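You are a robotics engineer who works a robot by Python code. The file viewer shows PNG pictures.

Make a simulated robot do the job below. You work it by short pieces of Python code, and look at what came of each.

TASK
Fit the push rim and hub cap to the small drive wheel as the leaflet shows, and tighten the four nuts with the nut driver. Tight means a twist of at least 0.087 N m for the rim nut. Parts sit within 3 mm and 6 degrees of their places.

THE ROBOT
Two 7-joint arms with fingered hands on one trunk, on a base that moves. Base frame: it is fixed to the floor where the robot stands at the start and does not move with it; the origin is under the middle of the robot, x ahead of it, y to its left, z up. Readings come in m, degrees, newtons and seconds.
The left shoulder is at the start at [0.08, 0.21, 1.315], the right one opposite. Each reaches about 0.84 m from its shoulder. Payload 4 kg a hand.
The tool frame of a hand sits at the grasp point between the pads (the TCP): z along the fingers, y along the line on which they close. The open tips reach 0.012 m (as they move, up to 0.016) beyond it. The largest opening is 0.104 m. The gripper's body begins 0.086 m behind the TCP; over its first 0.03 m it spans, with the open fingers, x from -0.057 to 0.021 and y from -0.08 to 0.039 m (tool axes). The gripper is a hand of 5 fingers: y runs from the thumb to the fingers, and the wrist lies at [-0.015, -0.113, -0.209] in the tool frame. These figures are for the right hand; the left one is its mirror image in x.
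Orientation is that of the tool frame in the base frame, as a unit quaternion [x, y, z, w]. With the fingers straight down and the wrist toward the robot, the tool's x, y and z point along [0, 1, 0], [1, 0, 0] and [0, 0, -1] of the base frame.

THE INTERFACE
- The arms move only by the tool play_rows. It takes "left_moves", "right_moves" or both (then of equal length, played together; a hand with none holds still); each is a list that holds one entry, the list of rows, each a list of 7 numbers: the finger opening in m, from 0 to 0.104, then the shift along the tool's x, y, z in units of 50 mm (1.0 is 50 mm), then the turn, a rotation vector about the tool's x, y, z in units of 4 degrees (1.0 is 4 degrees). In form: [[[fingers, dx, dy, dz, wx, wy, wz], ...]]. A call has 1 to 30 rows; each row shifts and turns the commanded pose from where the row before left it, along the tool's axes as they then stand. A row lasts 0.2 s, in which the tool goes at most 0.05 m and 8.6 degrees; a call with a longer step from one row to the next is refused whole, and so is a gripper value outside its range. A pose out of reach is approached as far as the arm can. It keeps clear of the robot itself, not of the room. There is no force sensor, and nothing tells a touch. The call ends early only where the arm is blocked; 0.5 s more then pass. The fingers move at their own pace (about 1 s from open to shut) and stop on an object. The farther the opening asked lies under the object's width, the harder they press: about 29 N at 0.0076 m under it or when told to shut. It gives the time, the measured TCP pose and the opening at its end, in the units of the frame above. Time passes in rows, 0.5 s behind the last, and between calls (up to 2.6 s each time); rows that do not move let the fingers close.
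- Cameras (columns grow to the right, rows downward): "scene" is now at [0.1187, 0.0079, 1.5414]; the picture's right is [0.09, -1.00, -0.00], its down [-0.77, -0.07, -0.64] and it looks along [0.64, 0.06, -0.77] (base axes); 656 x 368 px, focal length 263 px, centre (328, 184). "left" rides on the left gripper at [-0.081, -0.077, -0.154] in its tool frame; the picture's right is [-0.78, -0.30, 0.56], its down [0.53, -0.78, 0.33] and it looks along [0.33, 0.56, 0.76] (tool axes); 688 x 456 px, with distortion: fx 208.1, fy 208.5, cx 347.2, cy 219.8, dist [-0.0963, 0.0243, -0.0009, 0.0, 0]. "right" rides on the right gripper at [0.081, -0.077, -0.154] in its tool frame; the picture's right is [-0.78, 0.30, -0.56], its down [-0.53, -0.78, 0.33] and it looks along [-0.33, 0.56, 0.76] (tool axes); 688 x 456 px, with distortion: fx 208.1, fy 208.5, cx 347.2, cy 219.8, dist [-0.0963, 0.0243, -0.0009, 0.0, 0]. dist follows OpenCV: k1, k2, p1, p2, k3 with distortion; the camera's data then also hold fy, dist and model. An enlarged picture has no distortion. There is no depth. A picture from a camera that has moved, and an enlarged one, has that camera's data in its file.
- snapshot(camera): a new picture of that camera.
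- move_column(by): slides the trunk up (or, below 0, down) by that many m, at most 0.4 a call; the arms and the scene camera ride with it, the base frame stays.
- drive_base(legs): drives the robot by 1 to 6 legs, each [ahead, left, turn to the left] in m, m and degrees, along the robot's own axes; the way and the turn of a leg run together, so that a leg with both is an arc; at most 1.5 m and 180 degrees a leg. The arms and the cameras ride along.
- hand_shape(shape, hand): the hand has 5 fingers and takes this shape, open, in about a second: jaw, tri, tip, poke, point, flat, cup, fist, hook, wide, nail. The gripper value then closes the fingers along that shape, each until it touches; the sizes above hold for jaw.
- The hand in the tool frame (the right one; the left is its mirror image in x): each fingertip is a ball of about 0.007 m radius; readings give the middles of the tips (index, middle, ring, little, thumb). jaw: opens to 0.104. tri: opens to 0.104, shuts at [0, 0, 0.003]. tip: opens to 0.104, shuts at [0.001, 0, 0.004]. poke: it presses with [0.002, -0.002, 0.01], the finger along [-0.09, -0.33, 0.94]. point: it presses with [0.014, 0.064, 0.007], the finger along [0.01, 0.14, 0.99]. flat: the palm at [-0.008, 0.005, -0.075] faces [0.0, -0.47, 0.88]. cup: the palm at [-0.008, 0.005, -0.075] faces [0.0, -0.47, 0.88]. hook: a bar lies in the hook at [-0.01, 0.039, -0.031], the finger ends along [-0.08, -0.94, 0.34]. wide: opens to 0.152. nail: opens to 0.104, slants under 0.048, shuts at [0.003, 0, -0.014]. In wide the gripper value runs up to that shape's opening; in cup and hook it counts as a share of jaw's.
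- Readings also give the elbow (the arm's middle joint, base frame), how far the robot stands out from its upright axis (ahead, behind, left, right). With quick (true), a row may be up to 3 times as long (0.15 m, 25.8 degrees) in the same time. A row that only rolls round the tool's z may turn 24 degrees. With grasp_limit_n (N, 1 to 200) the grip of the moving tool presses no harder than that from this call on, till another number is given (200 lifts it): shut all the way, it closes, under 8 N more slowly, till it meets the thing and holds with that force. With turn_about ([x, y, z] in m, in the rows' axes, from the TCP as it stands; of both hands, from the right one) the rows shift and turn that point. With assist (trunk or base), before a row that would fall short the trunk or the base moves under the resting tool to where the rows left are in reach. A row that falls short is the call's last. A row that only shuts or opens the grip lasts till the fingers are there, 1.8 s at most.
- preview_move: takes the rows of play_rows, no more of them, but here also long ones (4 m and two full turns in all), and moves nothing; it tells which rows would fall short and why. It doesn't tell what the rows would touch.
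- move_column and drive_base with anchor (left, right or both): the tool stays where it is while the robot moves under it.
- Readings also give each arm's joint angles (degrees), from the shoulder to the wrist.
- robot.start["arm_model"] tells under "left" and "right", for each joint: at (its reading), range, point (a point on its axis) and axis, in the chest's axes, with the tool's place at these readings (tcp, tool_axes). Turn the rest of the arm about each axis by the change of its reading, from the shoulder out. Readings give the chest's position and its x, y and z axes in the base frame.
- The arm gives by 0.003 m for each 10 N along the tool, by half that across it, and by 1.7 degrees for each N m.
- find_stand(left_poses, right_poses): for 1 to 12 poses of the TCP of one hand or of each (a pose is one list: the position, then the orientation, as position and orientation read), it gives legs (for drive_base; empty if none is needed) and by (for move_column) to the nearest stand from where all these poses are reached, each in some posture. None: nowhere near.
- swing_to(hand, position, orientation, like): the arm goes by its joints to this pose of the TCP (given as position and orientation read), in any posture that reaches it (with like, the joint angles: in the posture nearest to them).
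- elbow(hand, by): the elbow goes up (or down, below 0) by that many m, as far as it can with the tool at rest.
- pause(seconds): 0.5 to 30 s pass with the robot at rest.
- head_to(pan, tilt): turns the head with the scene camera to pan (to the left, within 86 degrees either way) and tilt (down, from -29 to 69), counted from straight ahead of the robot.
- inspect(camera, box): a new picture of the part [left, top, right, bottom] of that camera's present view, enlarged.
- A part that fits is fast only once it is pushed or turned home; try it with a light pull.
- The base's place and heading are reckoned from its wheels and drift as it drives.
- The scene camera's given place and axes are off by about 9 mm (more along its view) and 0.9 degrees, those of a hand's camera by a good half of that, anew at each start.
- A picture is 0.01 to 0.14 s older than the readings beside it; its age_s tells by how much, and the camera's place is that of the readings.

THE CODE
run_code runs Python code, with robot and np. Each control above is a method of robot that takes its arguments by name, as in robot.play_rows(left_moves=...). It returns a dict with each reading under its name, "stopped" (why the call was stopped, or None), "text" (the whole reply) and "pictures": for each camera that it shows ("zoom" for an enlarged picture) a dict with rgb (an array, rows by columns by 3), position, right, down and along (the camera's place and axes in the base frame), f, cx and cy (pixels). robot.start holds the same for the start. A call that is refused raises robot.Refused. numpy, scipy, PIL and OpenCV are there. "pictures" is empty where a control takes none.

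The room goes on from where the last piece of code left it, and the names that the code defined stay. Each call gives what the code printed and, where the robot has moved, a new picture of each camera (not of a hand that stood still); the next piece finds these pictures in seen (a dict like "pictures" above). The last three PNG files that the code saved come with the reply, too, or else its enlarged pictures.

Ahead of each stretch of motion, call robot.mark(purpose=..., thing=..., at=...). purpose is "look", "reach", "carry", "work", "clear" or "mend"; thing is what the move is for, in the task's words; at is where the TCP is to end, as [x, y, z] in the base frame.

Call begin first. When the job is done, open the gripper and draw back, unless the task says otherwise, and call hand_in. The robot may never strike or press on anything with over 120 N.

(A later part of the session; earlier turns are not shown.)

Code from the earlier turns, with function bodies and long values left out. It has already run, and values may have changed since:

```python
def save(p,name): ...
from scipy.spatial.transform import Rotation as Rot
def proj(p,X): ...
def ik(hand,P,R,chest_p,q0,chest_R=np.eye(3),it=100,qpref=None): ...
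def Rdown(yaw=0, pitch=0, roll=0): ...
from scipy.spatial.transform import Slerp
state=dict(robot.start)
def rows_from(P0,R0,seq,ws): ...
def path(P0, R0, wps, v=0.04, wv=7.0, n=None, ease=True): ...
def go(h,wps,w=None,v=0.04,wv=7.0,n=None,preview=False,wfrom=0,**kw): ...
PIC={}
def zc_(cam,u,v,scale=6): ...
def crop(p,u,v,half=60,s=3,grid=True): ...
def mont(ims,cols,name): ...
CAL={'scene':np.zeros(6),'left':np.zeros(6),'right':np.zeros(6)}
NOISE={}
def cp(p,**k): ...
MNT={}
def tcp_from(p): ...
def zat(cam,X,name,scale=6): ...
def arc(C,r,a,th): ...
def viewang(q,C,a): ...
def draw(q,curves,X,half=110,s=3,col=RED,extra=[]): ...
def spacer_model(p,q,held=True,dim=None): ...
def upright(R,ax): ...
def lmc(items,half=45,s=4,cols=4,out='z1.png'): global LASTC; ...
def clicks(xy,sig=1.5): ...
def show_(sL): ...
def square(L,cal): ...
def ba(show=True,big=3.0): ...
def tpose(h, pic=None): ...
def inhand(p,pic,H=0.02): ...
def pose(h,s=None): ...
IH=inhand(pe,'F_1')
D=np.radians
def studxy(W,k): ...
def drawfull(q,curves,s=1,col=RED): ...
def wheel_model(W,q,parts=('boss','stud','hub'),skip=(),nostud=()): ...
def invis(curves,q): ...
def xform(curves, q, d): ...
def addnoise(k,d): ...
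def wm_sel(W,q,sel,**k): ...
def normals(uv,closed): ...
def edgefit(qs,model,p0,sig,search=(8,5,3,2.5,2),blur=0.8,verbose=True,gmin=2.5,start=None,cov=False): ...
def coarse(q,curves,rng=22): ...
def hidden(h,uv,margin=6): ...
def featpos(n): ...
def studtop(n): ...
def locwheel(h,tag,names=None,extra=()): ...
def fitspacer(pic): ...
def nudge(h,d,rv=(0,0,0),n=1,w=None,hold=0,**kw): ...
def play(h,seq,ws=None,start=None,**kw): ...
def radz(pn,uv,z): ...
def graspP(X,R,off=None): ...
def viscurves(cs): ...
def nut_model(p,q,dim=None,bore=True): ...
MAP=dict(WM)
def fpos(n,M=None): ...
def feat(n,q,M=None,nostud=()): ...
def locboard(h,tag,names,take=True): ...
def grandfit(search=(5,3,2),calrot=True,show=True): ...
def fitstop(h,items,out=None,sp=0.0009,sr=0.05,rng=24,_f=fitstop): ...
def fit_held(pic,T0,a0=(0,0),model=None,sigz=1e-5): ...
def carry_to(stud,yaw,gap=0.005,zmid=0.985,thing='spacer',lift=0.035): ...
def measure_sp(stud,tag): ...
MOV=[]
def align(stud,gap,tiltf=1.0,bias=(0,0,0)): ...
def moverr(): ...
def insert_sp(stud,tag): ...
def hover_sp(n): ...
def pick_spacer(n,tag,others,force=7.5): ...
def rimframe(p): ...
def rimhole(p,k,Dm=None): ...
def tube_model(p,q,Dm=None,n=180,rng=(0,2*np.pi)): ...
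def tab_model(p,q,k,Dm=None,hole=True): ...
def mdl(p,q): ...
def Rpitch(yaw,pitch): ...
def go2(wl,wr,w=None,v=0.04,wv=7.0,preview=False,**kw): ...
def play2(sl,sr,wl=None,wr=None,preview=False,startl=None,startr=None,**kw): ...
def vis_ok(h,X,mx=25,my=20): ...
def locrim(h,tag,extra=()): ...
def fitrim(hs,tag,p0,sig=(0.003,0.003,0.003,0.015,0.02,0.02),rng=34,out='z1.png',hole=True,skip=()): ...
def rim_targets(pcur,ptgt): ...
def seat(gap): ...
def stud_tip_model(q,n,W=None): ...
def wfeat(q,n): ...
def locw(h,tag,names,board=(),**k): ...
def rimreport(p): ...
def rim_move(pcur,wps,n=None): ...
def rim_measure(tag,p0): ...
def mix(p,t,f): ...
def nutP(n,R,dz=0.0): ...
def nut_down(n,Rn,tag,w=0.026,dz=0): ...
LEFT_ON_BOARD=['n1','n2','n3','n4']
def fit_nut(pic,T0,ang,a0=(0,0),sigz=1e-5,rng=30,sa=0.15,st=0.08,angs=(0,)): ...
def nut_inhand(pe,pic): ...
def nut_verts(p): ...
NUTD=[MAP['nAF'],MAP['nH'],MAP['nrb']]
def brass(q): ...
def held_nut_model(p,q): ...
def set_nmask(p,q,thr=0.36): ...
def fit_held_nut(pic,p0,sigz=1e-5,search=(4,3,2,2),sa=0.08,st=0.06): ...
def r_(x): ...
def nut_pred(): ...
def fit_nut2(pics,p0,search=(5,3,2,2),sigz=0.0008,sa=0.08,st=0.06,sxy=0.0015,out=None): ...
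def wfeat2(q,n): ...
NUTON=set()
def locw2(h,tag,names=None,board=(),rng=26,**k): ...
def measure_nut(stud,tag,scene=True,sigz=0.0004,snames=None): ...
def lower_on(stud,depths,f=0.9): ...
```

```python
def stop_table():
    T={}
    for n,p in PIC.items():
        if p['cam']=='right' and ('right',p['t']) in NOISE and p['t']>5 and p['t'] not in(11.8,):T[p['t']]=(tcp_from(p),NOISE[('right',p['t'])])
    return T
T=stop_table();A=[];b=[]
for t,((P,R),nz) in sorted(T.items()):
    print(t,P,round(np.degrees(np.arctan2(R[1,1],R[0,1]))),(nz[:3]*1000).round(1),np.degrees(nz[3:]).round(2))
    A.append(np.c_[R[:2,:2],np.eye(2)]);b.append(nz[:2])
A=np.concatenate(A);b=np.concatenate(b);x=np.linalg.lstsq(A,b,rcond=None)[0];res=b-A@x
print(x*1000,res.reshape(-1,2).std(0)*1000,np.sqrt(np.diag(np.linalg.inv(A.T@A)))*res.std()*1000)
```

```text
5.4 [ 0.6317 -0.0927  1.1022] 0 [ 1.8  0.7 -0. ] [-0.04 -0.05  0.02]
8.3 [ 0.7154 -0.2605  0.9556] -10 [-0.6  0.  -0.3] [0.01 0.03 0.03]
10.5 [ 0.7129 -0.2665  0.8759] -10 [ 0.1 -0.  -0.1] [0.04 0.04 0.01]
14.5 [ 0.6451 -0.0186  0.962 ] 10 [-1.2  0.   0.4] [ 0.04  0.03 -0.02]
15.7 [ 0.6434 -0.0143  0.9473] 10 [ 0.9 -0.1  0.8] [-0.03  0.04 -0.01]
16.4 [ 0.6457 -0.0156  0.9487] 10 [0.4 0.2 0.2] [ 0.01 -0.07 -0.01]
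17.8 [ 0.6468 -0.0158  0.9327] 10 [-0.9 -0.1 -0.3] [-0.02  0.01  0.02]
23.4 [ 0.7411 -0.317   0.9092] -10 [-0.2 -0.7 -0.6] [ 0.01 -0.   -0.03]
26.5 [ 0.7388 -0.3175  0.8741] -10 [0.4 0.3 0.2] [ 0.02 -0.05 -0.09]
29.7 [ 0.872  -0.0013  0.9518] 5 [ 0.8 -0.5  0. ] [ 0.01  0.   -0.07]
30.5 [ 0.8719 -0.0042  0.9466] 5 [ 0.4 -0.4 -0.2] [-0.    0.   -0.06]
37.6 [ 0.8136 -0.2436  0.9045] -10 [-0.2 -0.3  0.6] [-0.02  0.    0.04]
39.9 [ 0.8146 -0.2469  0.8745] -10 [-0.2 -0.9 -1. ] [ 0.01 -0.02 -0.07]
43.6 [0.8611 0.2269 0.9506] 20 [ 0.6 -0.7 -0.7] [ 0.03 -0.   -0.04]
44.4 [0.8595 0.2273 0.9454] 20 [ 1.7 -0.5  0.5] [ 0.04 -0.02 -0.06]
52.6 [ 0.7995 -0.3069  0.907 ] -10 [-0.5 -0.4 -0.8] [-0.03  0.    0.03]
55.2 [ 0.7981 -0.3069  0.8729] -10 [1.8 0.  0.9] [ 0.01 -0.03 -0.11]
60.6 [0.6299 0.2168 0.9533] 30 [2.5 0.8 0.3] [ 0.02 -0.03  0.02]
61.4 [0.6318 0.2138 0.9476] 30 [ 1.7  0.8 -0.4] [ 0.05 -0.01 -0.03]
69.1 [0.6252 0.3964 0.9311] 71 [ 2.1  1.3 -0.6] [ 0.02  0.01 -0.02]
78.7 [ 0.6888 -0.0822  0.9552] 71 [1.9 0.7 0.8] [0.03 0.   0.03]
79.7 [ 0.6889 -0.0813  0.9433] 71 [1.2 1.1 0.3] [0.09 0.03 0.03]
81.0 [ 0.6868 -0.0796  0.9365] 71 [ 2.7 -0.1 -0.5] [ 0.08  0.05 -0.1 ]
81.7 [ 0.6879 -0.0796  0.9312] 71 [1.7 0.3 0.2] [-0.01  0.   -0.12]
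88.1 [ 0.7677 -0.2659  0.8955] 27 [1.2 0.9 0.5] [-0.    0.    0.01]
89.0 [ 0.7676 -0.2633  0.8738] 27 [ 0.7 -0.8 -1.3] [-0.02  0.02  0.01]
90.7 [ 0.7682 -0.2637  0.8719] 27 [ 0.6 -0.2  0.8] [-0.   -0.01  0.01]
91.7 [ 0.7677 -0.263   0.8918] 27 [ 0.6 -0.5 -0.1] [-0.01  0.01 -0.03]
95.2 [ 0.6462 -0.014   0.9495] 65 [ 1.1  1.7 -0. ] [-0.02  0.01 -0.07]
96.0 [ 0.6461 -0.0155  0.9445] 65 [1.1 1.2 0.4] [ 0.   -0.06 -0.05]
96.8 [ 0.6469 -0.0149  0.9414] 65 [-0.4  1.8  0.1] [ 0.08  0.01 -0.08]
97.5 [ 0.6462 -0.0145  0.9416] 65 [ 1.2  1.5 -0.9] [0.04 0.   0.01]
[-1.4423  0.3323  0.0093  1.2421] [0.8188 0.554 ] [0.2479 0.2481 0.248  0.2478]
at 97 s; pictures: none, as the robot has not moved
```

```python
def shift_cal(t3):
    T=stop_table()
    CAL['right'][:3]+=MNT['right'][1].T@t3
    for t,((P,R),nz) in T.items():NOISE[('right',t)][:3]-=R@t3
    for k in('top','bot'):IH[k]=IH[k]+t3
shift_cal(np.array([x[0],x[1],0]));NOFF=np.array([-0.0002,0.0,0]);BIAS=np.array([0.0,0.0012,0])
def turn_seq(P,R,axis_pt,deg,dz=0.0,step=8.4,ease=True):
    n=int(np.ceil(abs(deg)/step))+(1 if ease else 0);w=np.ones(n)
    if ease:w[0]=w[-1]=0.5
    f=np.cumsum(w)/w.sum();out=[]
    for s in f:
        Rz=Rot.from_euler('z',deg*s,degrees=True).as_matrix();out.append((axis_pt+Rz@(P-axis_pt)+[0,0,dz*s],Rz@R))
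    return out
P,R=pose('right');print((P+R@IH['bot']-studtop('NR'))*1000)
seq=turn_seq(P,R,studtop('NR'),-100,dz=0.0)
r=robot.preview_move(right_moves=[rows_from(P,R,seq,[0]*len(seq))]);print(r['text'])
if 'every row is in reach' in r['text']:
    robot.mark(purpose='work',thing='nut',at=seq[-1][0].tolist())
    play('right',seq);MOV.append(dict(P0=P,R0=R,P1=seq[-1][0],R1=seq[-1][1]))
    print(state['right_joint angles'])
    pe=measure_nut('NR','o',scene=False,sigz=0.0008);moverr()
    zat('scene',studtop('NR'),'os_1');save(PIC['os_1'],'z3.png')
```

```text
[-0.408   0.1489 -2.2556]
every row is in reach
right fingertips at the last pose, as now bent (base frame): [[0.654, -0.02, 0.934], [0.636, -0.02, 0.996], [0.624, -0.032, 1.002], [0.616, -0.04, 1.007], [0.638, -0.008, 0.934]]
[-1.5, 7.7, -28.4, 104.1, -33.1, -90.1, 59.8]
edgefit n 342 / 486 mad px 0.3
stop ('right', 100.4) corr mm [ 0.94  1.11 -0.19] deg [-0.007 -0.042 -0.037] sd [0.09 0.11 0.08] [('or_NR', [8.0, 5.0], 7.6), ('or_FR', [5.0, 5.0], 10.9), ('or_hub', [9.0, 8.0], 13.4), ('or_bFL', [21.0, 25.0], 8.8), ('or_bNL', [3.0, 1.0], 14.0)]
{'top': array([-0.46, -1.77,  2.29]), 'bot': array([-0.79, -2.52, 12.46]), 'ax': array([  31.72,   73.3 , -996.8 ]), 'ang': np.float64(30.9)}
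d mm [0.06 0.02 2.31] axis [-0.0008  0.0113  0.9999] w 0.0028 abs ang 55.7
asked [ 0.6 -2.3  0. ] err [ 0.21  0.42 -0.1 ] [ 0.09 -0.25  0.06]
at 100 s; pictures: scene, right, z1.png, z2.png, z3.png
```

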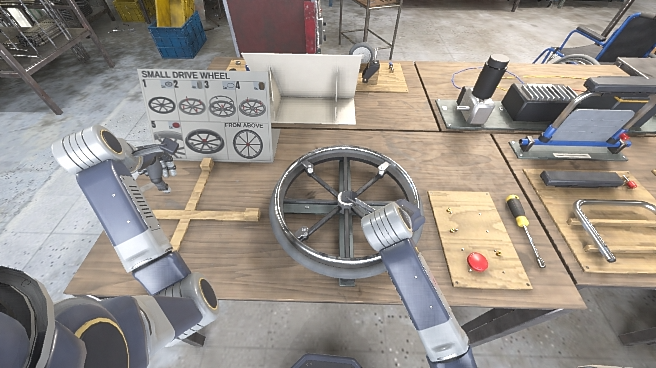

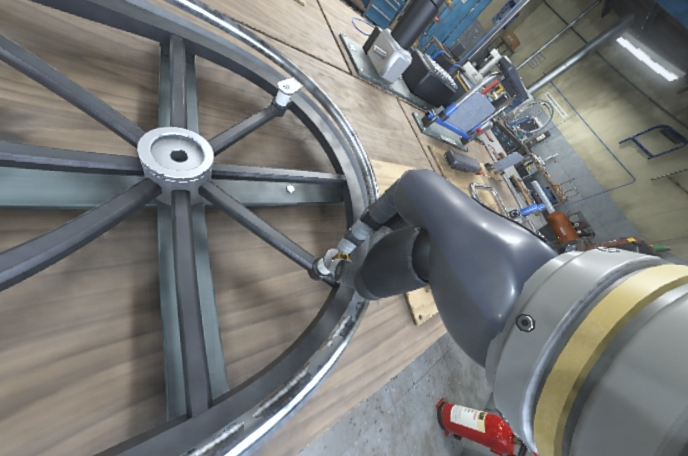

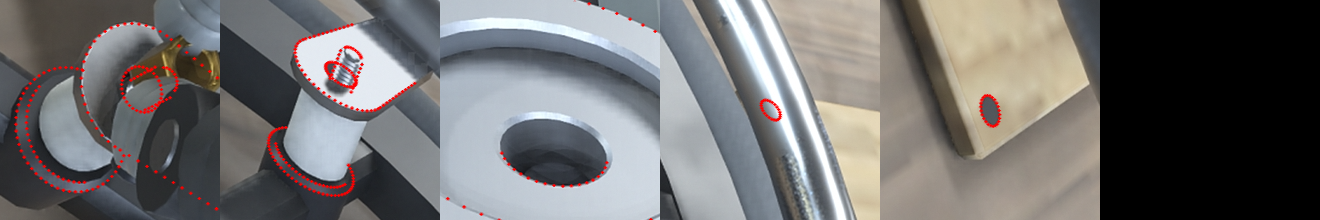

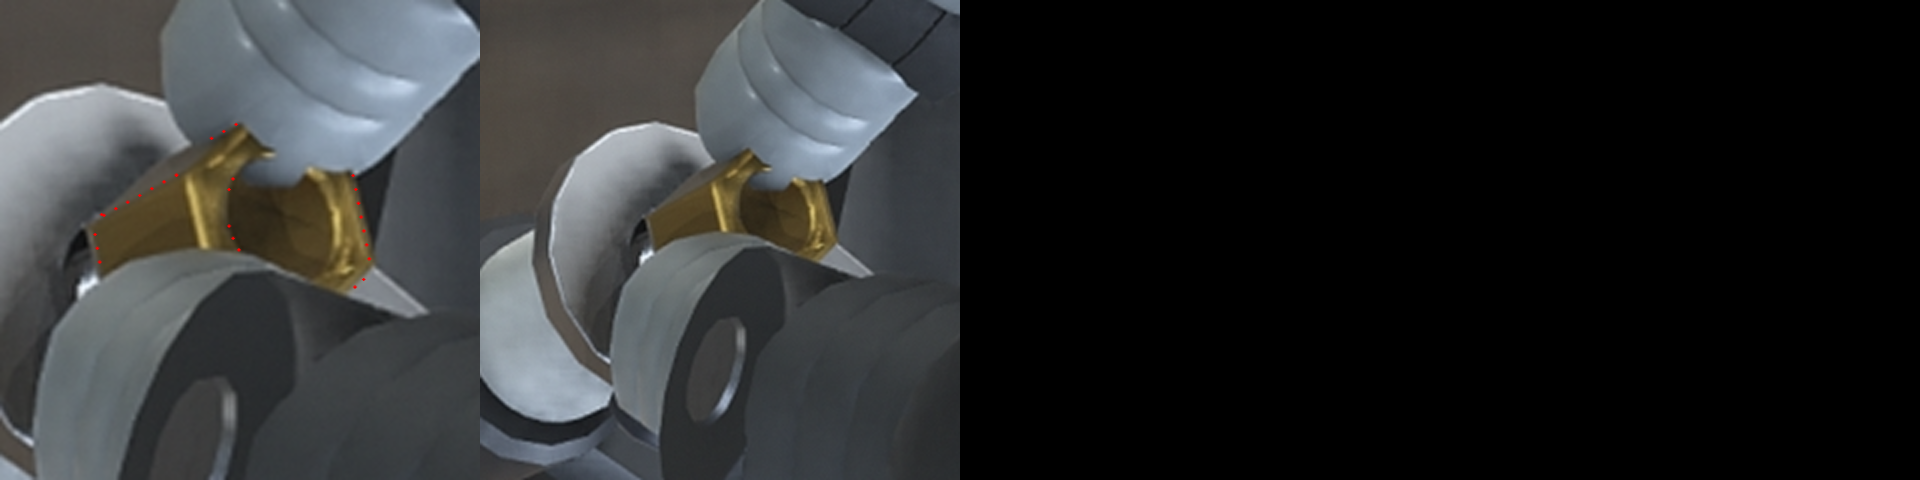

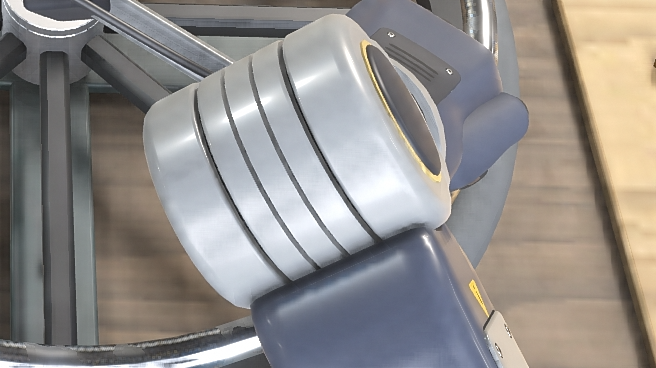

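```python
print([l for l in state['text'].split('\n') if 'allow' in l])
P,R=pose('right')
for deg in(-30,-50,-70,120,140,160):
    seq=turn_seq(P,R,studtop('NR'),deg)
    r=robot.preview_move(right_moves=[rows_from(P,R,seq,[0]*len(seq))]);print(deg,r['text'].split('\n')[0][:300])
```

```text
["right joints allow a turn about the tool's z of: [40.0, -260.0]"]
-30 every row is in reach
-50 every row is in reach
-70 every row is in reach
120 every row is in reach
140 every row is in reach
160 every row is in reach
at 100 s; pictures: scene
```

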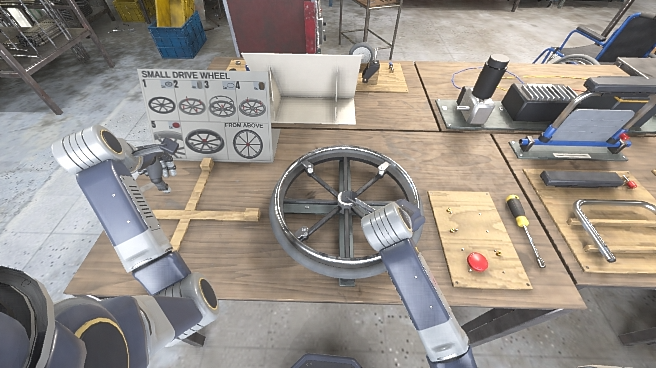

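```python
P,R=pose('right')
seq=turn_seq(P,R,studtop('NR'),-55,dz=0.0)
robot.mark(purpose='work',thing='nut',at=seq[-1][0].tolist())
play('right',seq);MOV.append(dict(P0=P,R0=R,P1=seq[-1][0],R1=seq[-1][1]));print(state['right_joint angles'])
pe=measure_nut('NR','p',scene=False,sigz=0.0008);moverr()
imA=crop(PIC['p_1'],380,230,120,3,False)
P,R=pose('right');play('right',[(P+[0,0,0.002],R),(P+[0,0,0.0038],R)]);MOV.append(dict(P0=P,R0=R,P1=P+[0,0,0.0038],R1=R))
pe=measure_nut('NR','q',scene=False,sigz=0.0008);moverr()
mont([imA,crop(PIC['q_1'],380,230,120,3,False)],2,'z3.png')
```

```text
[-42.3, 29.6, 18.8, 76.4, -52.3, -115.9, 98.7]
edgefit n 142 / 286 mad px 0.43
stop ('right', 102.4) corr mm [-0.47 -0.55 -0.08] deg [0.023 0.022 0.018] sd [0.15 0.14 0.09] [('pr_NR', [-4.0, 2.0], 6.7), ('pr_hub', [-18.0, 4.0], 4.8), ('pr_bFL', [-18.0, -21.0], 10.1)]
{'top': array([-0.75, -1.66,  2.22]), 'bot': array([-1.39, -2.32, 12.38]), 'ax': array([  62.41,   64.71, -995.95]), 'ang': np.float64(25.9)}
d mm [ 0.23 -0.94  3.77] axis [0.0489 0.0156 0.9987] w 0.0052 abs ang 55.5
asked [-1. -1.  0.] err [ 0.54  1.08 -1.55] [-0.01  0.53 -0.16]
edgefit n 137 / 286 mad px 0.4
stop ('right', 103.1) corr mm [ 0.9   0.53 -0.21] deg [ 0.035  0.007 -0.035] sd [0.15 0.13 0.09] [('qr_NR', [6.0, -2.0], 7.0), ('qr_hub', [19.0, -4.0], 5.1), ('qr_bFL', [10.0, 2.0], 10.3)]
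{'top': array([-0.45, -1.09,  2.17]), 'bot': array([-1.19, -1.76, 12.32]), 'ax': array([  73.16,   65.35, -995.18]), 'ang': np.float64(28.2)}
d mm [ 0.36 -0.21  2.03] axis [0.0612 0.012  0.9981] w 0.0052 abs ang 58.1
asked [0.  0.  3.8] err [-0.3  -0.2  -2.17] [0.18 0.09 0.23]
at 103 s; pictures: scene, right, z1.png, z2.png, z3.png
```

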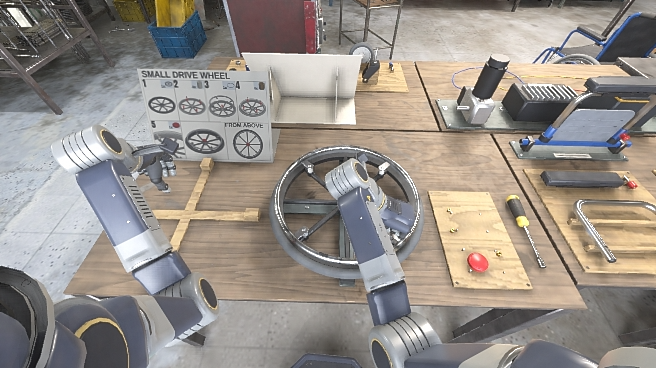

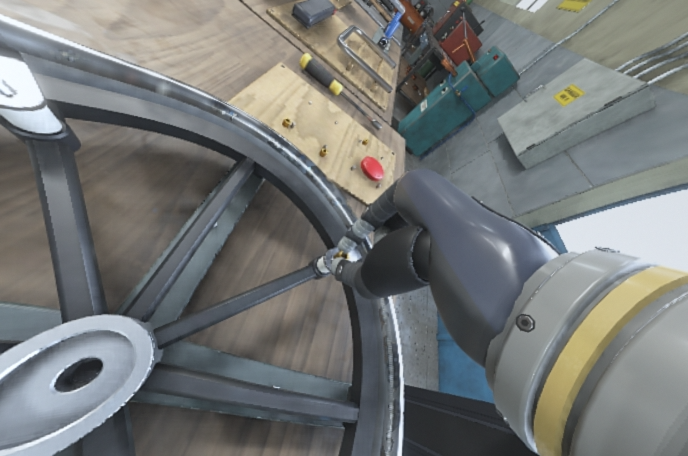

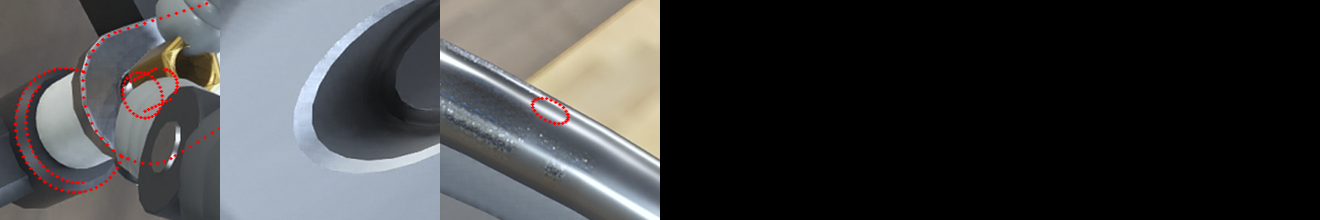

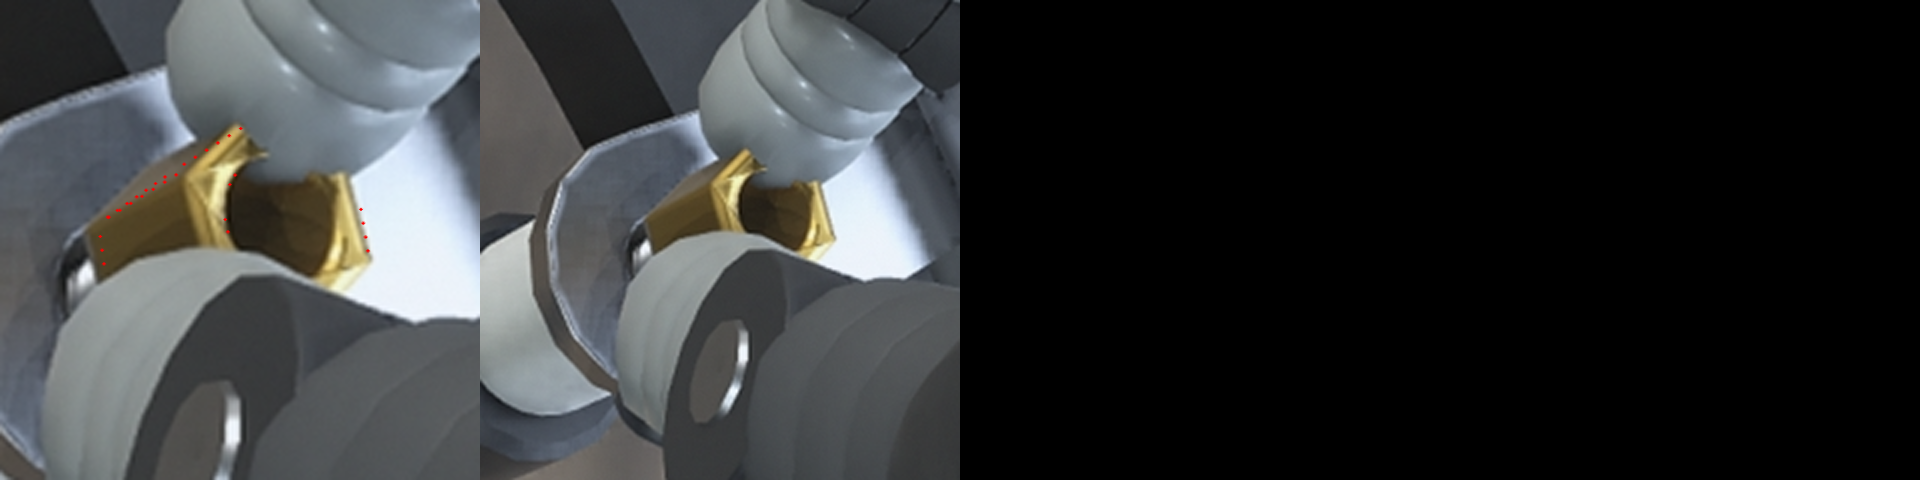

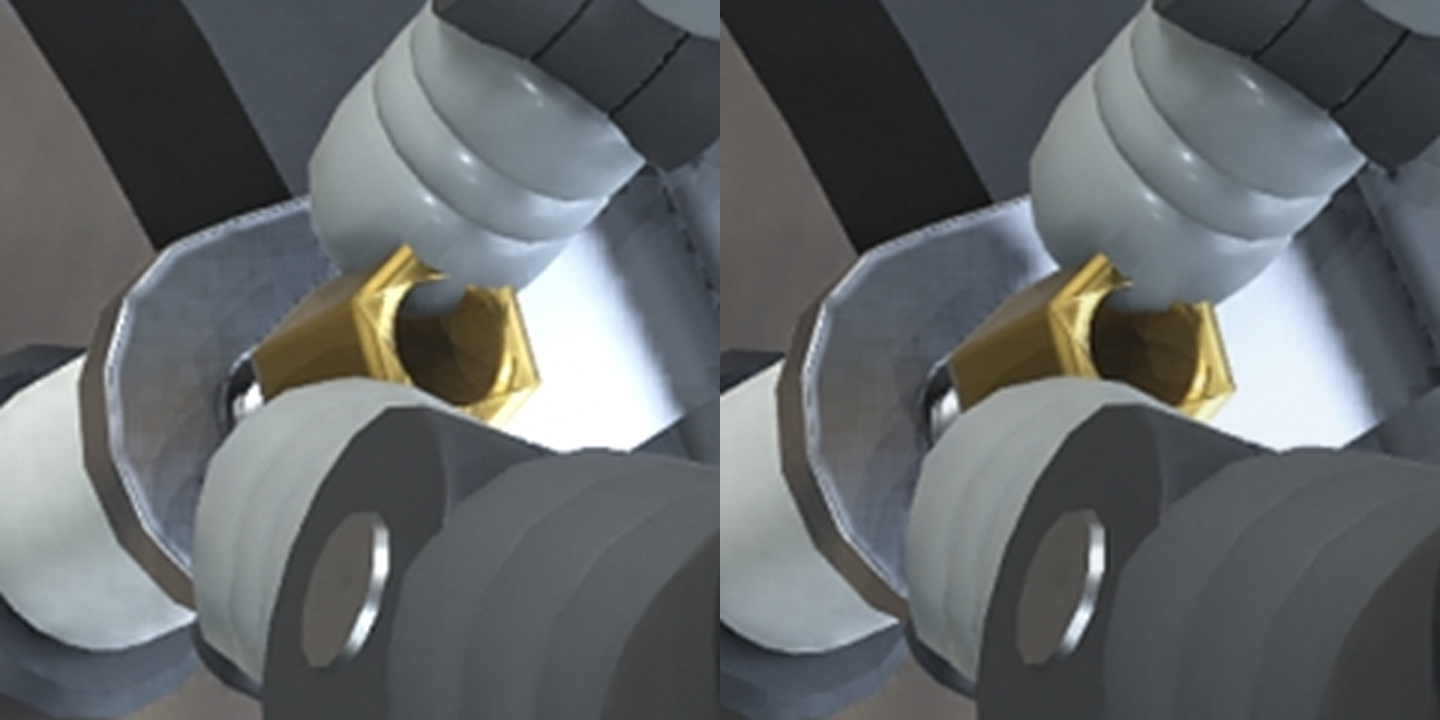

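```python
P,R=pose('right')
robot.mark(purpose='clear',thing='nut',at=(P+[0,0,0.03]).tolist())
Rz=lambda d:Rot.from_euler('z',d,degrees=True).as_matrix()
play('right',[(P+[0,0,-0.001],R),(P+[0,0,0.008],R),(P+[0,0,0.018],Rz(8)@R),(P+[0,0,0.026],Rz(16)@R),(P+[0,0,0.03],Rz(24)@R),(P+[0,0,0.032],Rz(32)@R),(P+[0,0,0.033],Rz(40)@R)],ws=[0.022]*7)
NUTON.add('NR')
def free_nut(stud,pics,depth0=0.0025,verbose=True):
    qs=[cp(x) for x in pics];S=studtop(stud);best=[]
    for a in range(0,60,3):
        for dd in(-0.001,0,0.001):
            p=np.r_[S[:2],S[2]-depth0-dd+NUTD[1],D(a),0,0];best.append((sum(coarse(q,nut_model(p,q),1)[1] for q in qs),a,dd))
    sc,a,dd=max(best)
    p0=np.r_[S[:2],S[2]-depth0-dd+NUTD[1],D(a),0,0]
    p=edgefit(qs,nut_model,p0,[0.00015,0.00015,0.002,0.1,0.004,0.004],search=(3,2,2),verbose=False)
    if verbose:print(stud,'depth mm',round((S[2]-p[2]+NUTD[1])*1000,2),'ang',round(np.degrees(p[3])%60,1),'off',((p[:2]-S[:2])*1000).round(2),'tilt',p[4:].round(3),'score',round(sc,1))
    return p,[draw(q,viscurves(nut_model(p,q)),p[:3]-[0,0,0.006],half=80 if q['cam']!='scene' else 32,s=3 if q['cam']!='scene' else 7) for q in qs]
i1=locw2('right','r',board=['bNL'])
p,ims=free_nut('NR',['rr_NR']);mont(i1,6,'z1.png');mont(ims+[crop(PIC['rr_NR'],375,210,120,2,False)],2,'z2.png')
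```

```text
edgefit n 299 / 412 mad px 0.3
stop ('right', 104.9) corr mm [-0.87  1.4   0.6 ] deg [ 0.034 -0.011 -0.055] sd [0.13 0.18 0.1 ] [('rr_NR', [3.0, -8.0], 10.0), ('rr_FR', [5.0, 0.0], 11.6), ('rr_hub', [13.0, -4.0], 11.5)]
NR depth mm 2.86 ang 7.4 off [-0.06  0.02] tilt [ 0. -0.] score 11.1
at 105 s; pictures: scene, right, z1.png, z2.png
```

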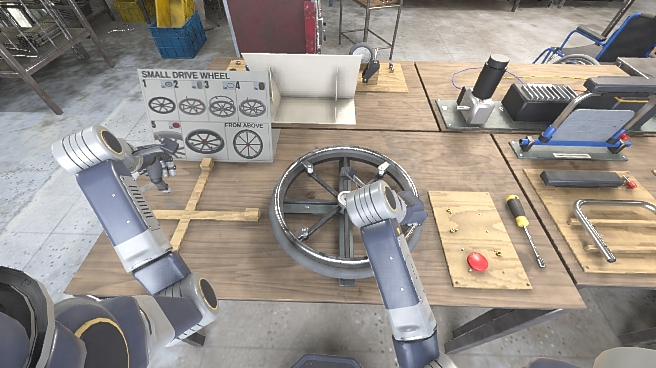

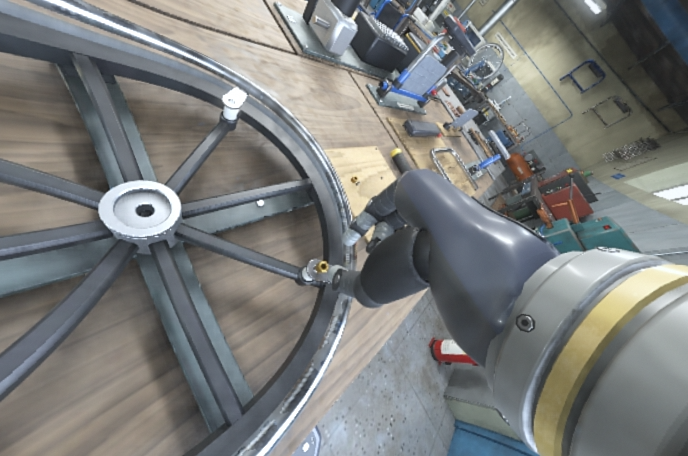

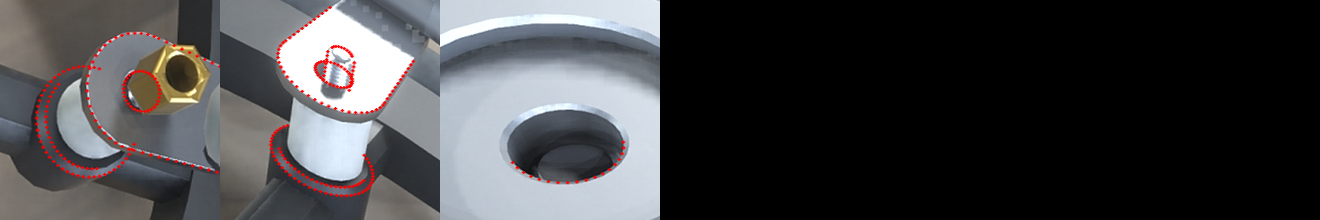

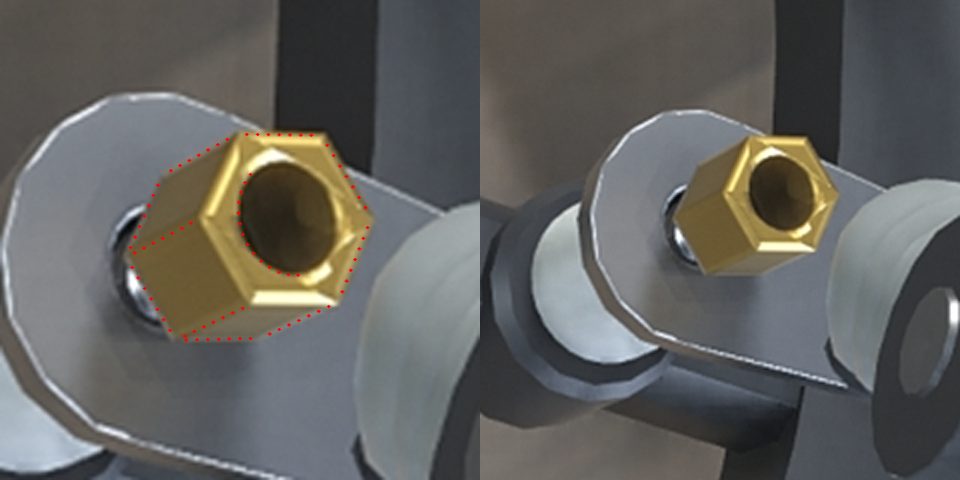

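```python
NUTLOG={'NR':[(2.25,0),(2.86,147)]}
def nutP(n,R,dz=0.0):
    X=fpos(n).copy();X[2]=MAP['zB']+0.0128+dz;return X-R@NOFF
def hover_nut(n,yaw,tag,zmid=0.975):
    Rn=Rdown(yaw);g=nutP(n,Rn);robot.mark(purpose='reach',thing='nut',at=g.tolist())
    P,R=pose('right');sl=Slerp([0,1],Rot.from_matrix([R,Rn]))
    go('right',[(np.r_[P[:2]*0.5+g[:2]*0.5,zmid],sl(0.55).as_matrix()),(g+[0,0,0.05],Rn),(g+[0,0,0.022],Rn)],w=0.026)
    ims=locboard('right',tag,[m for m in LEFT_ON_BOARD+['bFL','bNL','bNR','bFR'] if m==n or vis_ok('right',fpos(m))])
    print((pose('right')[0]-g)*1000,state['right_joint angles']);mont(ims,6,'z1.png');return Rn
Rn=hover_nut('n1',np.degrees(MAP['n1a'])-90,'s')
zat('scene',studtop('NR'),'ss_NR');i2=locw2('scene','s',['hub','FL','NL','NR','FR']);p,ims=free_nut('NR',['ss_NR']);mont(ims,1,'z2.png')
```

```text
right at [ 0.7716 -0.2078  0.8936] err mm [ 0.0838 -0.1286 -0.5676] deg [-0.08  0.28  0.18] w 0.0246 rows 9 t 107.1
edgefit n 195 / 328 mad px 0.4
stop ('right', 107.1) corr mm [-0.35  0.47 -0.94] deg [-0.019 -0.009  0.014] sd [0.17 0.15 0.14] [('s_n1', [4.0, -5.0], 12.0), ('s_n2', [4.0, -3.0], 9.6), ('s_bFL', [3.0, -5.0], 13.8), ('s_bFR', [1.0, -1.0], 14.0)]
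[-0.2143  0.289  20.5243] [-14.8, 32.1, 31.5, 68.4, -41.7, -69.1, 45.2]
edgefit n 494 / 764 mad px 0.26
stop ('scene', 107.1) corr mm [-0.68  0.29  0.45] deg [-0.002 -0.001 -0.03 ] sd [0.35 0.48 0.44] [('ss_hub', [-1.0, 0.0], 13.3), ('ss_FL', [0.0, 0.0], 11.4), ('ss_NL', [1.0, -1.0], 8.0), ('ss_NR', [0.0, -1.0], 11.7), ('ss_FR', [-1.0, 0.0], 10.9)]
NR depth mm 3.11 ang 2.0 off [0.02 0.03] tilt [-0. -0.] score 12.4
at 107 s; pictures: scene, right, z1.png, z2.png
```

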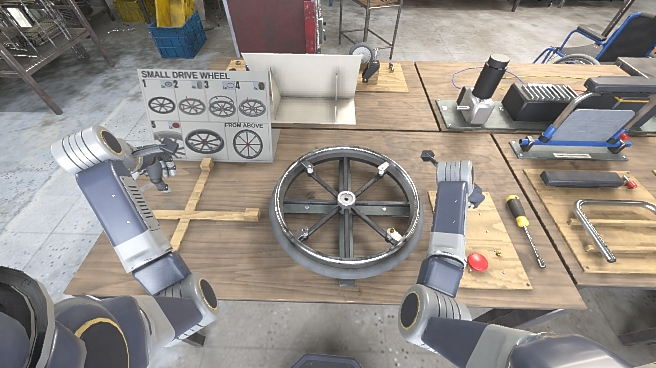

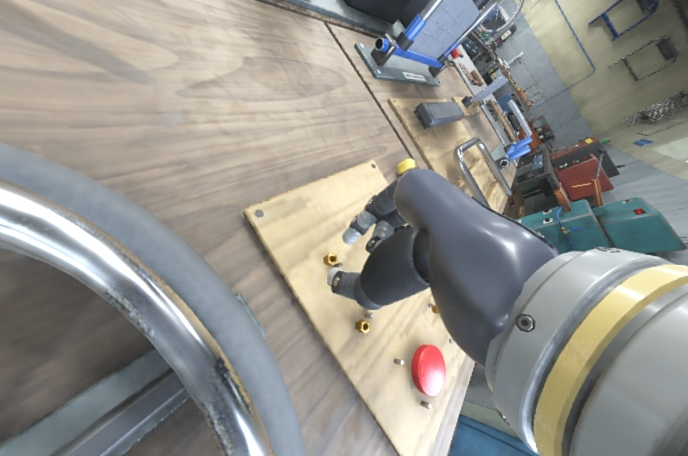

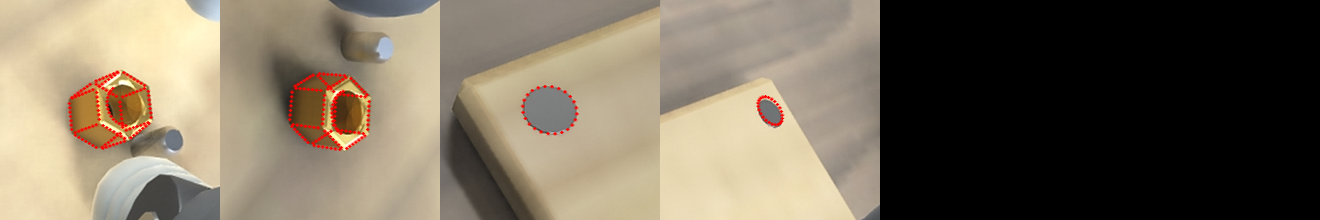

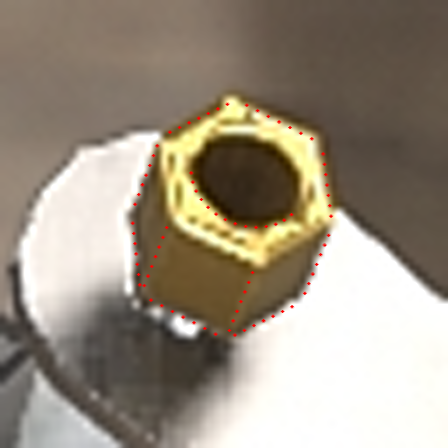

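```python
def nut_down(n,Rn,tag,w=0.026,dz=0):
    g=nutP(n,Rn,dz);P,R=pose('right')
    play('right',path(P,R,[(g+[0,0,0.012],Rn),(g,Rn)],n=3),ws=[w]*3)
    ims=locboard('right',tag,[m for m in LEFT_ON_BOARD+['bFL','bNL','bNR','bFR'] if m==n or vis_ok('right',fpos(m))])
    P,R=pose('right');e=R.T@(fpos(n)-P);print('err',(P-g)*1000,'nut top in tool',e*1000)
    PIC[tag+'_1']=zc_('right',340,255);mont(ims,6,'z1.png');save(PIC[tag+'_1'],'z2.png');return g,e
def nut_close(n,g,tag,force=6):
    P,R=pose('right');e=g-P
    if np.linalg.norm(e[:2])>0.0009 or e[2]<-0.0008:
        Pd=P+e*[0.8,0.8,0.8 if e[2]<0 else 0];seq=[(Pd,R),(Pd,R)];ws=[0.026,0.0]
    else:seq=[(P,R)];ws=[0.0]
    play('right',seq,ws=ws,grasp_limit_n=force);LEFT_ON_BOARD.remove(n)
    print(state['right_width'],state['right_fingertips'][0],state['right_fingertips'][4])
    ims=locboard('right',tag,[m for m in LEFT_ON_BOARD+['bFL','bNL','bNR','bFR'] if vis_ok('right',fpos(m))]);PIC[tag+'_1']=zc_('right',340,255)
    P,R=pose('right');T=R.T@(fpos(n)-P);best=None;q=cp(tag+'_1')
    for dx in np.arange(-1.5,1.6,0.5):
      for dy in np.arange(-2.5,2.6,0.5):
        p0=np.r_[fpos(n)+R@np.array([dx,dy,0])*1e-3,MAP[n+'a'],0,0];set_nmask(p0,q);cs=held_nut_model(p0,q);k=sum(c[2].sum() for c in cs)
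        if k<12:continue
        sc=coarse(q,cs,1)[1]*min(k,45)
        if best is None or sc>best[0]:best=(sc,p0)
    pe,im=fit_held_nut(tag+'_1',best[1],search=(4,3,2,2));nut_inhand(pe,tag+'_1');print('moved',(pe[:3]-fpos(n))*1000)
    uv=proj(q,pe[:3]-[0,0,0.004]);mont([im,crop(q,uv[0],uv[1],80,4,False)],2,'z3.png')
g,e=nut_down('n1',Rn,'t')
if np.linalg.norm(e[:2])<0.0025:nut_close('n1',g,'u')
```

```text
edgefit n 187 / 328 mad px 0.46
stop ('right', 108.1) corr mm [-1.27  1.11 -0.04] deg [-0.01  -0.003 -0.023] sd [0.16 0.14 0.13] [('t_n1', [1.0, -11.0], 11.0), ('t_n2', [1.0, -13.0], 9.8), ('t_bFL', [3.0, -10.0], 14.0), ('t_bFR', [-1.0, -3.0], 14.0)]
err [ 0.0396 -0.2223  0.3706] nut top in tool [-0.1138 -0.2225  2.8677]
0.01 [0.0, 0.01, 0.0048] [0.0, -0.0146, 0.0033]
edgefit n 111 / 188 mad px 0.46
stop ('right', 108.8) corr mm [-1.19  0.92  0.02] deg [-0.018 -0.013 -0.032] sd [0.18 0.14 0.13] [('u_n2', [-1.0, -11.0], 9.8), ('u_bFL', [1.0, -9.0], 13.7), ('u_bFR', [-3.0, -2.0], 14.0)]
edgefit n 67 / 140 mad px 0.5
edgefit n 67 / 140 mad px 0.47
{'top': array([-0.57, -0.81,  2.98]), 'bot': array([-0.66, -0.67, 13.18]), 'ax': array([   9.  ,  -13.83, -999.86]), 'ang': np.float64(30.9)}
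moved [-0.0359 -0.174   0.0001]
at 109 s; pictures: scene, right, z1.png, z2.png, z3.png
```

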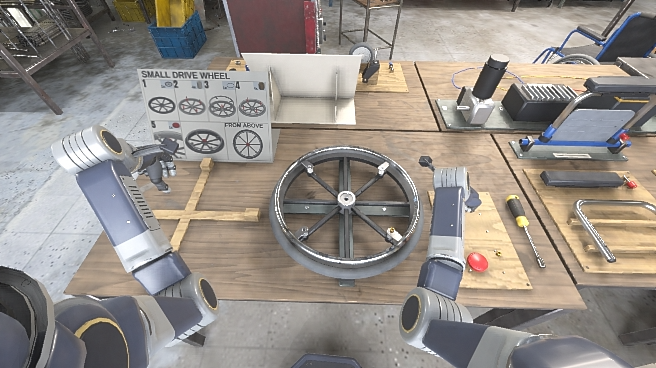

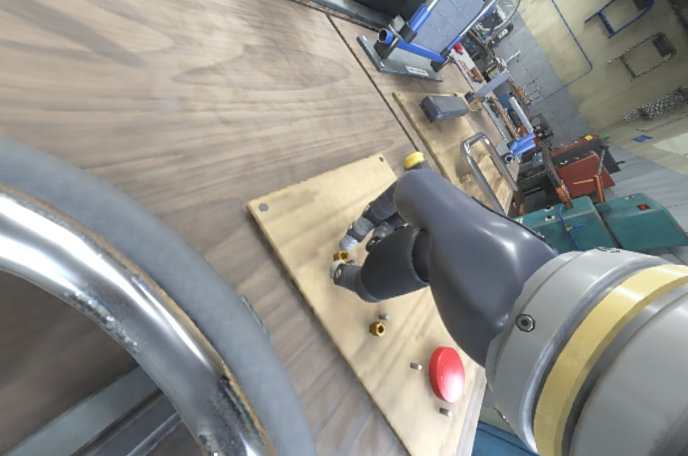

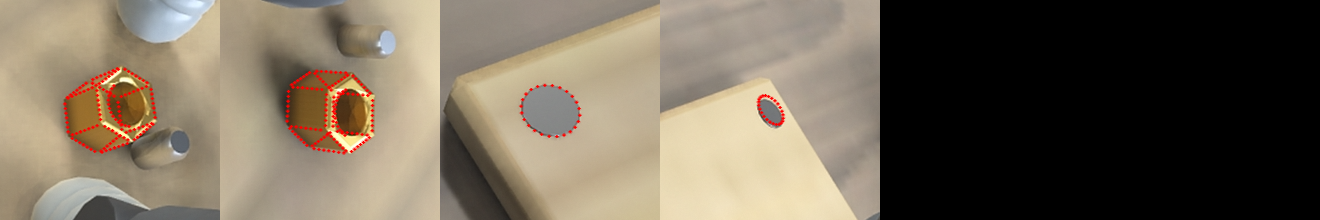

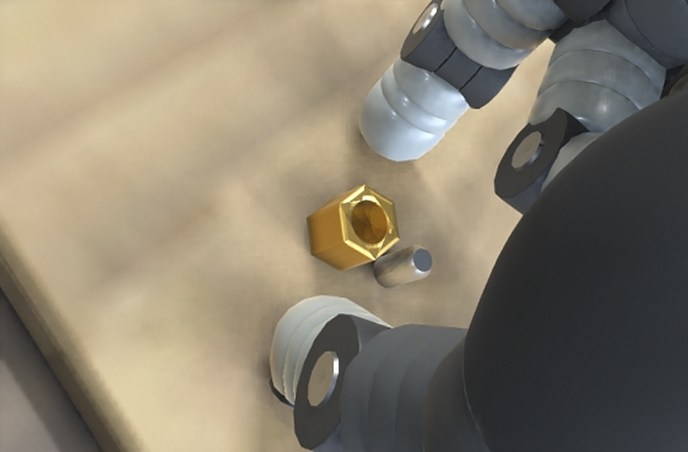

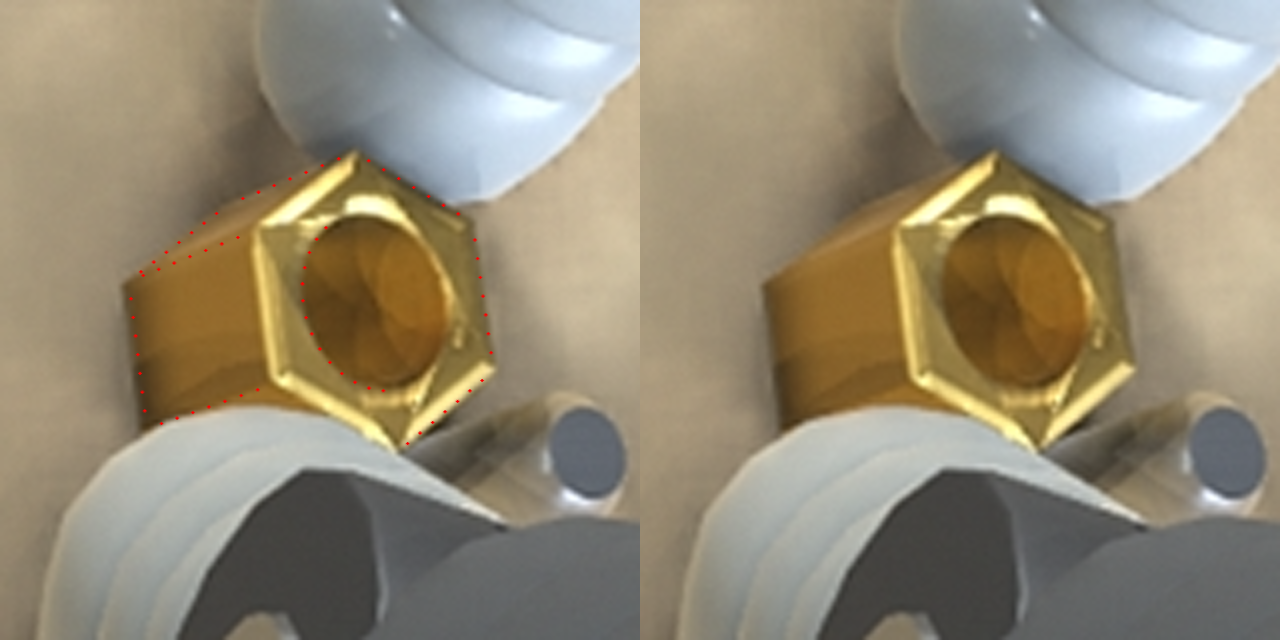

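```python
def nut_lift(tag,stud,hold=3):
    P,R=pose('right');robot.mark(purpose='carry',thing='nut',at=(studtop(stud)+[0,0,0.01]).tolist())
    play('right',[(P,R)]*hold+[(P+[0,0,z],R) for z in(0.005,0.013,0.022)])
    ims=locboard('right',tag,[m for m in LEFT_ON_BOARD+['bFL','bNL','bNR','bFR'] if vis_ok('right',fpos(m))]);PIC[tag+'_1']=zc_('right',340,255)
    print((pose('right')[0]-P)*1000,state['right_width'],state['right_fingertips'][0],state['right_fingertips'][4])
    pe,im=search_held(tag+'_1');nut_inhand(pe,tag+'_1');q=cp(tag+'_1');uv=proj(q,pe[:3]-[0,0,0.004]);mont([im,crop(q,uv[0],uv[1],80,4,False)],2,'z3.png')
def search_held(pic,rx=1.0,ry=2.0):
    q=cp(pic);P,R=tpose('right',pic);best=None;pp=nut_pred()
    for dx in np.arange(-rx,rx+.1,0.5):
      for dy in np.arange(-ry,ry+.1,0.5):
       for tl in(-0.06,0,0.06):
        p0=pp.copy();p0[:3]+=R@np.array([dx,dy,0])*1e-3;p0[4:]+=tl*R[:2,1];set_nmask(p0,q);cs=held_nut_model(p0,q);k=sum(c[2].sum() for c in cs)
        if k<12:continue
        sc=coarse(q,cs,1)[1]*min(k,42)
        if best is None or sc>best[0]:best=(sc,p0)
    return fit_held_nut(pic,best[1],search=(4,3,2,2))
_brass=brass
def brass(q):
    if '_b' not in q:q['_b']=_brass(q)
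    return q['_b']
nut_lift('v','FR')
```

```text
edgefit n 111 / 188 mad px 0.52
stop ('right', 110.5) corr mm [-0.84 -0.31  0.48] deg [-0.022 -0.006 -0.024] sd [0.19 0.16 0.15] [('v_n2', [-5.0, -4.0], 9.8), ('v_bFL', [-6.0, -4.0], 13.4), ('v_bFR', [-7.0, 1.0], 14.0)]
[-1.4582  0.3242 21.505 ] 0.0069 [0.0011, 0.0081, 0.0034] [-0.0002, -0.0121, 0.0026]
edgefit n 40 / 140 mad px 0.26
edgefit n 40 / 140 mad px 0.31
{'top': array([-0.47, -1.27,  2.98]), 'bot': array([-0.42, -1.28, 13.18]), 'ax': array([  -4.8 ,    0.42, -999.99]), 'ang': np.float64(31.2)}
at 111 s; pictures: scene, right, z3.png
```

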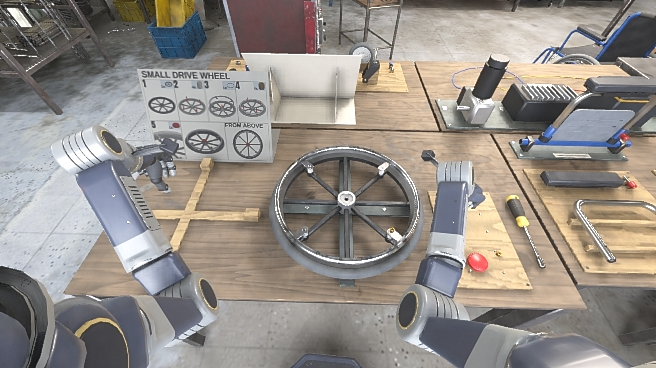

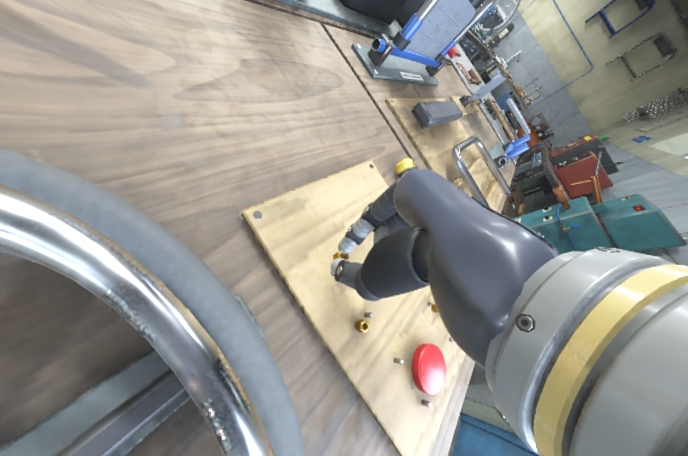

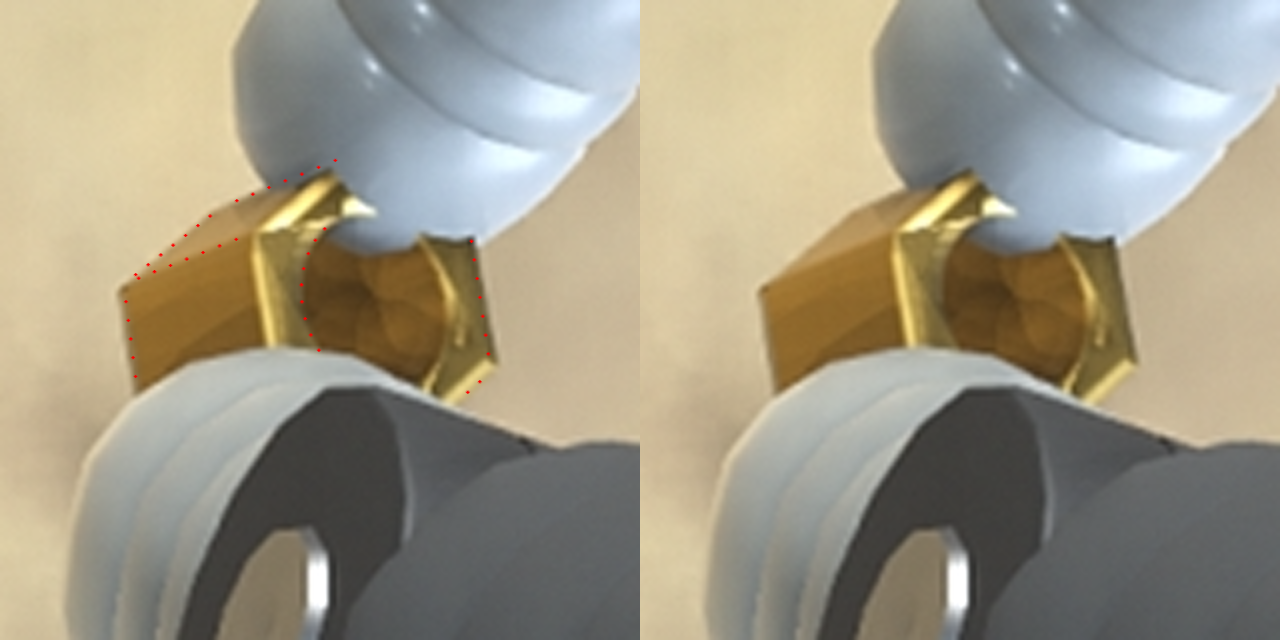

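```python
def yaw_range(h,X,yaws,q0,chest=None,pitchR=None):
    chest=np.array(state['chest position']) if chest is None else chest
    out={}
    for sgn in(1,-1):
        q=q0
        for y in yaws[sgn]:
            q,e,a=ik(h,X,Rdown(y),chest,q,it=200)
            if e>0.001 or a>0.3:break
            out[y]=(round(q[3]),round(q[5]))
    return dict(sorted(out.items()))
for s in['FR','FL','NL']:
    print(s,yaw_range('right',studtop(s)+[0,0,0.011],{1:range(10,170,10),-1:range(0,-130,-10)},[0,30,-10,70,0,-70,0]))
```

```text
FR {-60: (17, -78), -50: (30, -76), -40: (38, -73), -30: (44, -70), -20: (48, -66), -10: (51, -63), 0: (52, -61), 10: (51, -60), 20: (49, -60), 30: (45, -61), 40: (40, -63), 50: (32, -66), 60: (21, -68)}
FL {-10: (4, -53), 0: (16, -53), 10: (21, -51), 20: (23, -49), 30: (22, -47), 40: (17, -47), 50: (7, -46)}
NL {-110: (13, -113), -100: (22, -114), -90: (31, -114), -80: (39, -114), -70: (46, -114), -60: (53, -112), -50: (60, -110), -40: (66, -106), -30: (72, -102), -20: (77, -97), -10: (81, -92), 0: (85, -87), 10: (88, -82), 20: (90, -78), 30: (90, -75), 40: (90, -73), 50: (89, -73), 60: (87, -74), 70: (83, -76), 80: (79, -79), 90: (75, -82), 100: (69, -86), 110: (63, -89), 120: (57, -93), 130: (50, -96), 140: (43, -99), 150: (35, -102), 160: (27, -105)}
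at 111 s; pictures: none, as the robot has not moved
```

```python
r=carry_to('FR',52,gap=0.0045,zmid=0.975,thing='nut',lift=0.035)
print(state['right_joint angles'])
pe=measure_nut('FR','w')
```

```text
right at [0.8741 0.0002 0.9482] err mm [-0.4463 -0.8012  0.3035] deg [0.21 0.16 0.14] w 0.0069 rows 18 t 114.6
[-4.6, 58.4, 19.2, 32.7, 16.4, -70.8, -63.5]
edgefit n 303 / 438 mad px 0.25
stop ('right', 114.6) corr mm [0.65 1.28 0.34] deg [-0.012  0.009 -0.008] sd [0.17 0.11 0.09] [('wr_FL', [-2.0, 4.0], 11.5), ('wr_FR', [-3.0, 8.0], 7.9), ('wr_hub', [-4.0, 8.0], 12.2)]
edgefit n 495 / 764 mad px 0.26
stop ('scene', 114.6) corr mm [-0.8   0.3   0.48] deg [-0.005 -0.008 -0.029] sd [0.35 0.48 0.44] [('ws_hub', [-1.0, -1.0], 13.6), ('ws_FL', [0.0, 0.0], 11.7), ('ws_NL', [1.0, -1.0], 8.2), ('ws_NR', [0.0, -1.0], 11.7), ('ws_FR', [-1.0, 0.0], 10.9)]
{'top': array([-0.35, -1.29,  2.84]), 'bot': array([-0.39, -1.59, 13.04]), 'ax': array([   3.73,   29.34, -999.56]), 'ang': np.float64(29.1)}
d mm [ 0.07 -0.25 -5.26] axis [0.014  0.0246 0.9996] w 0.0069 abs ang 21.2
at 115 s; pictures: scene, right, z1.png, z2.png
```

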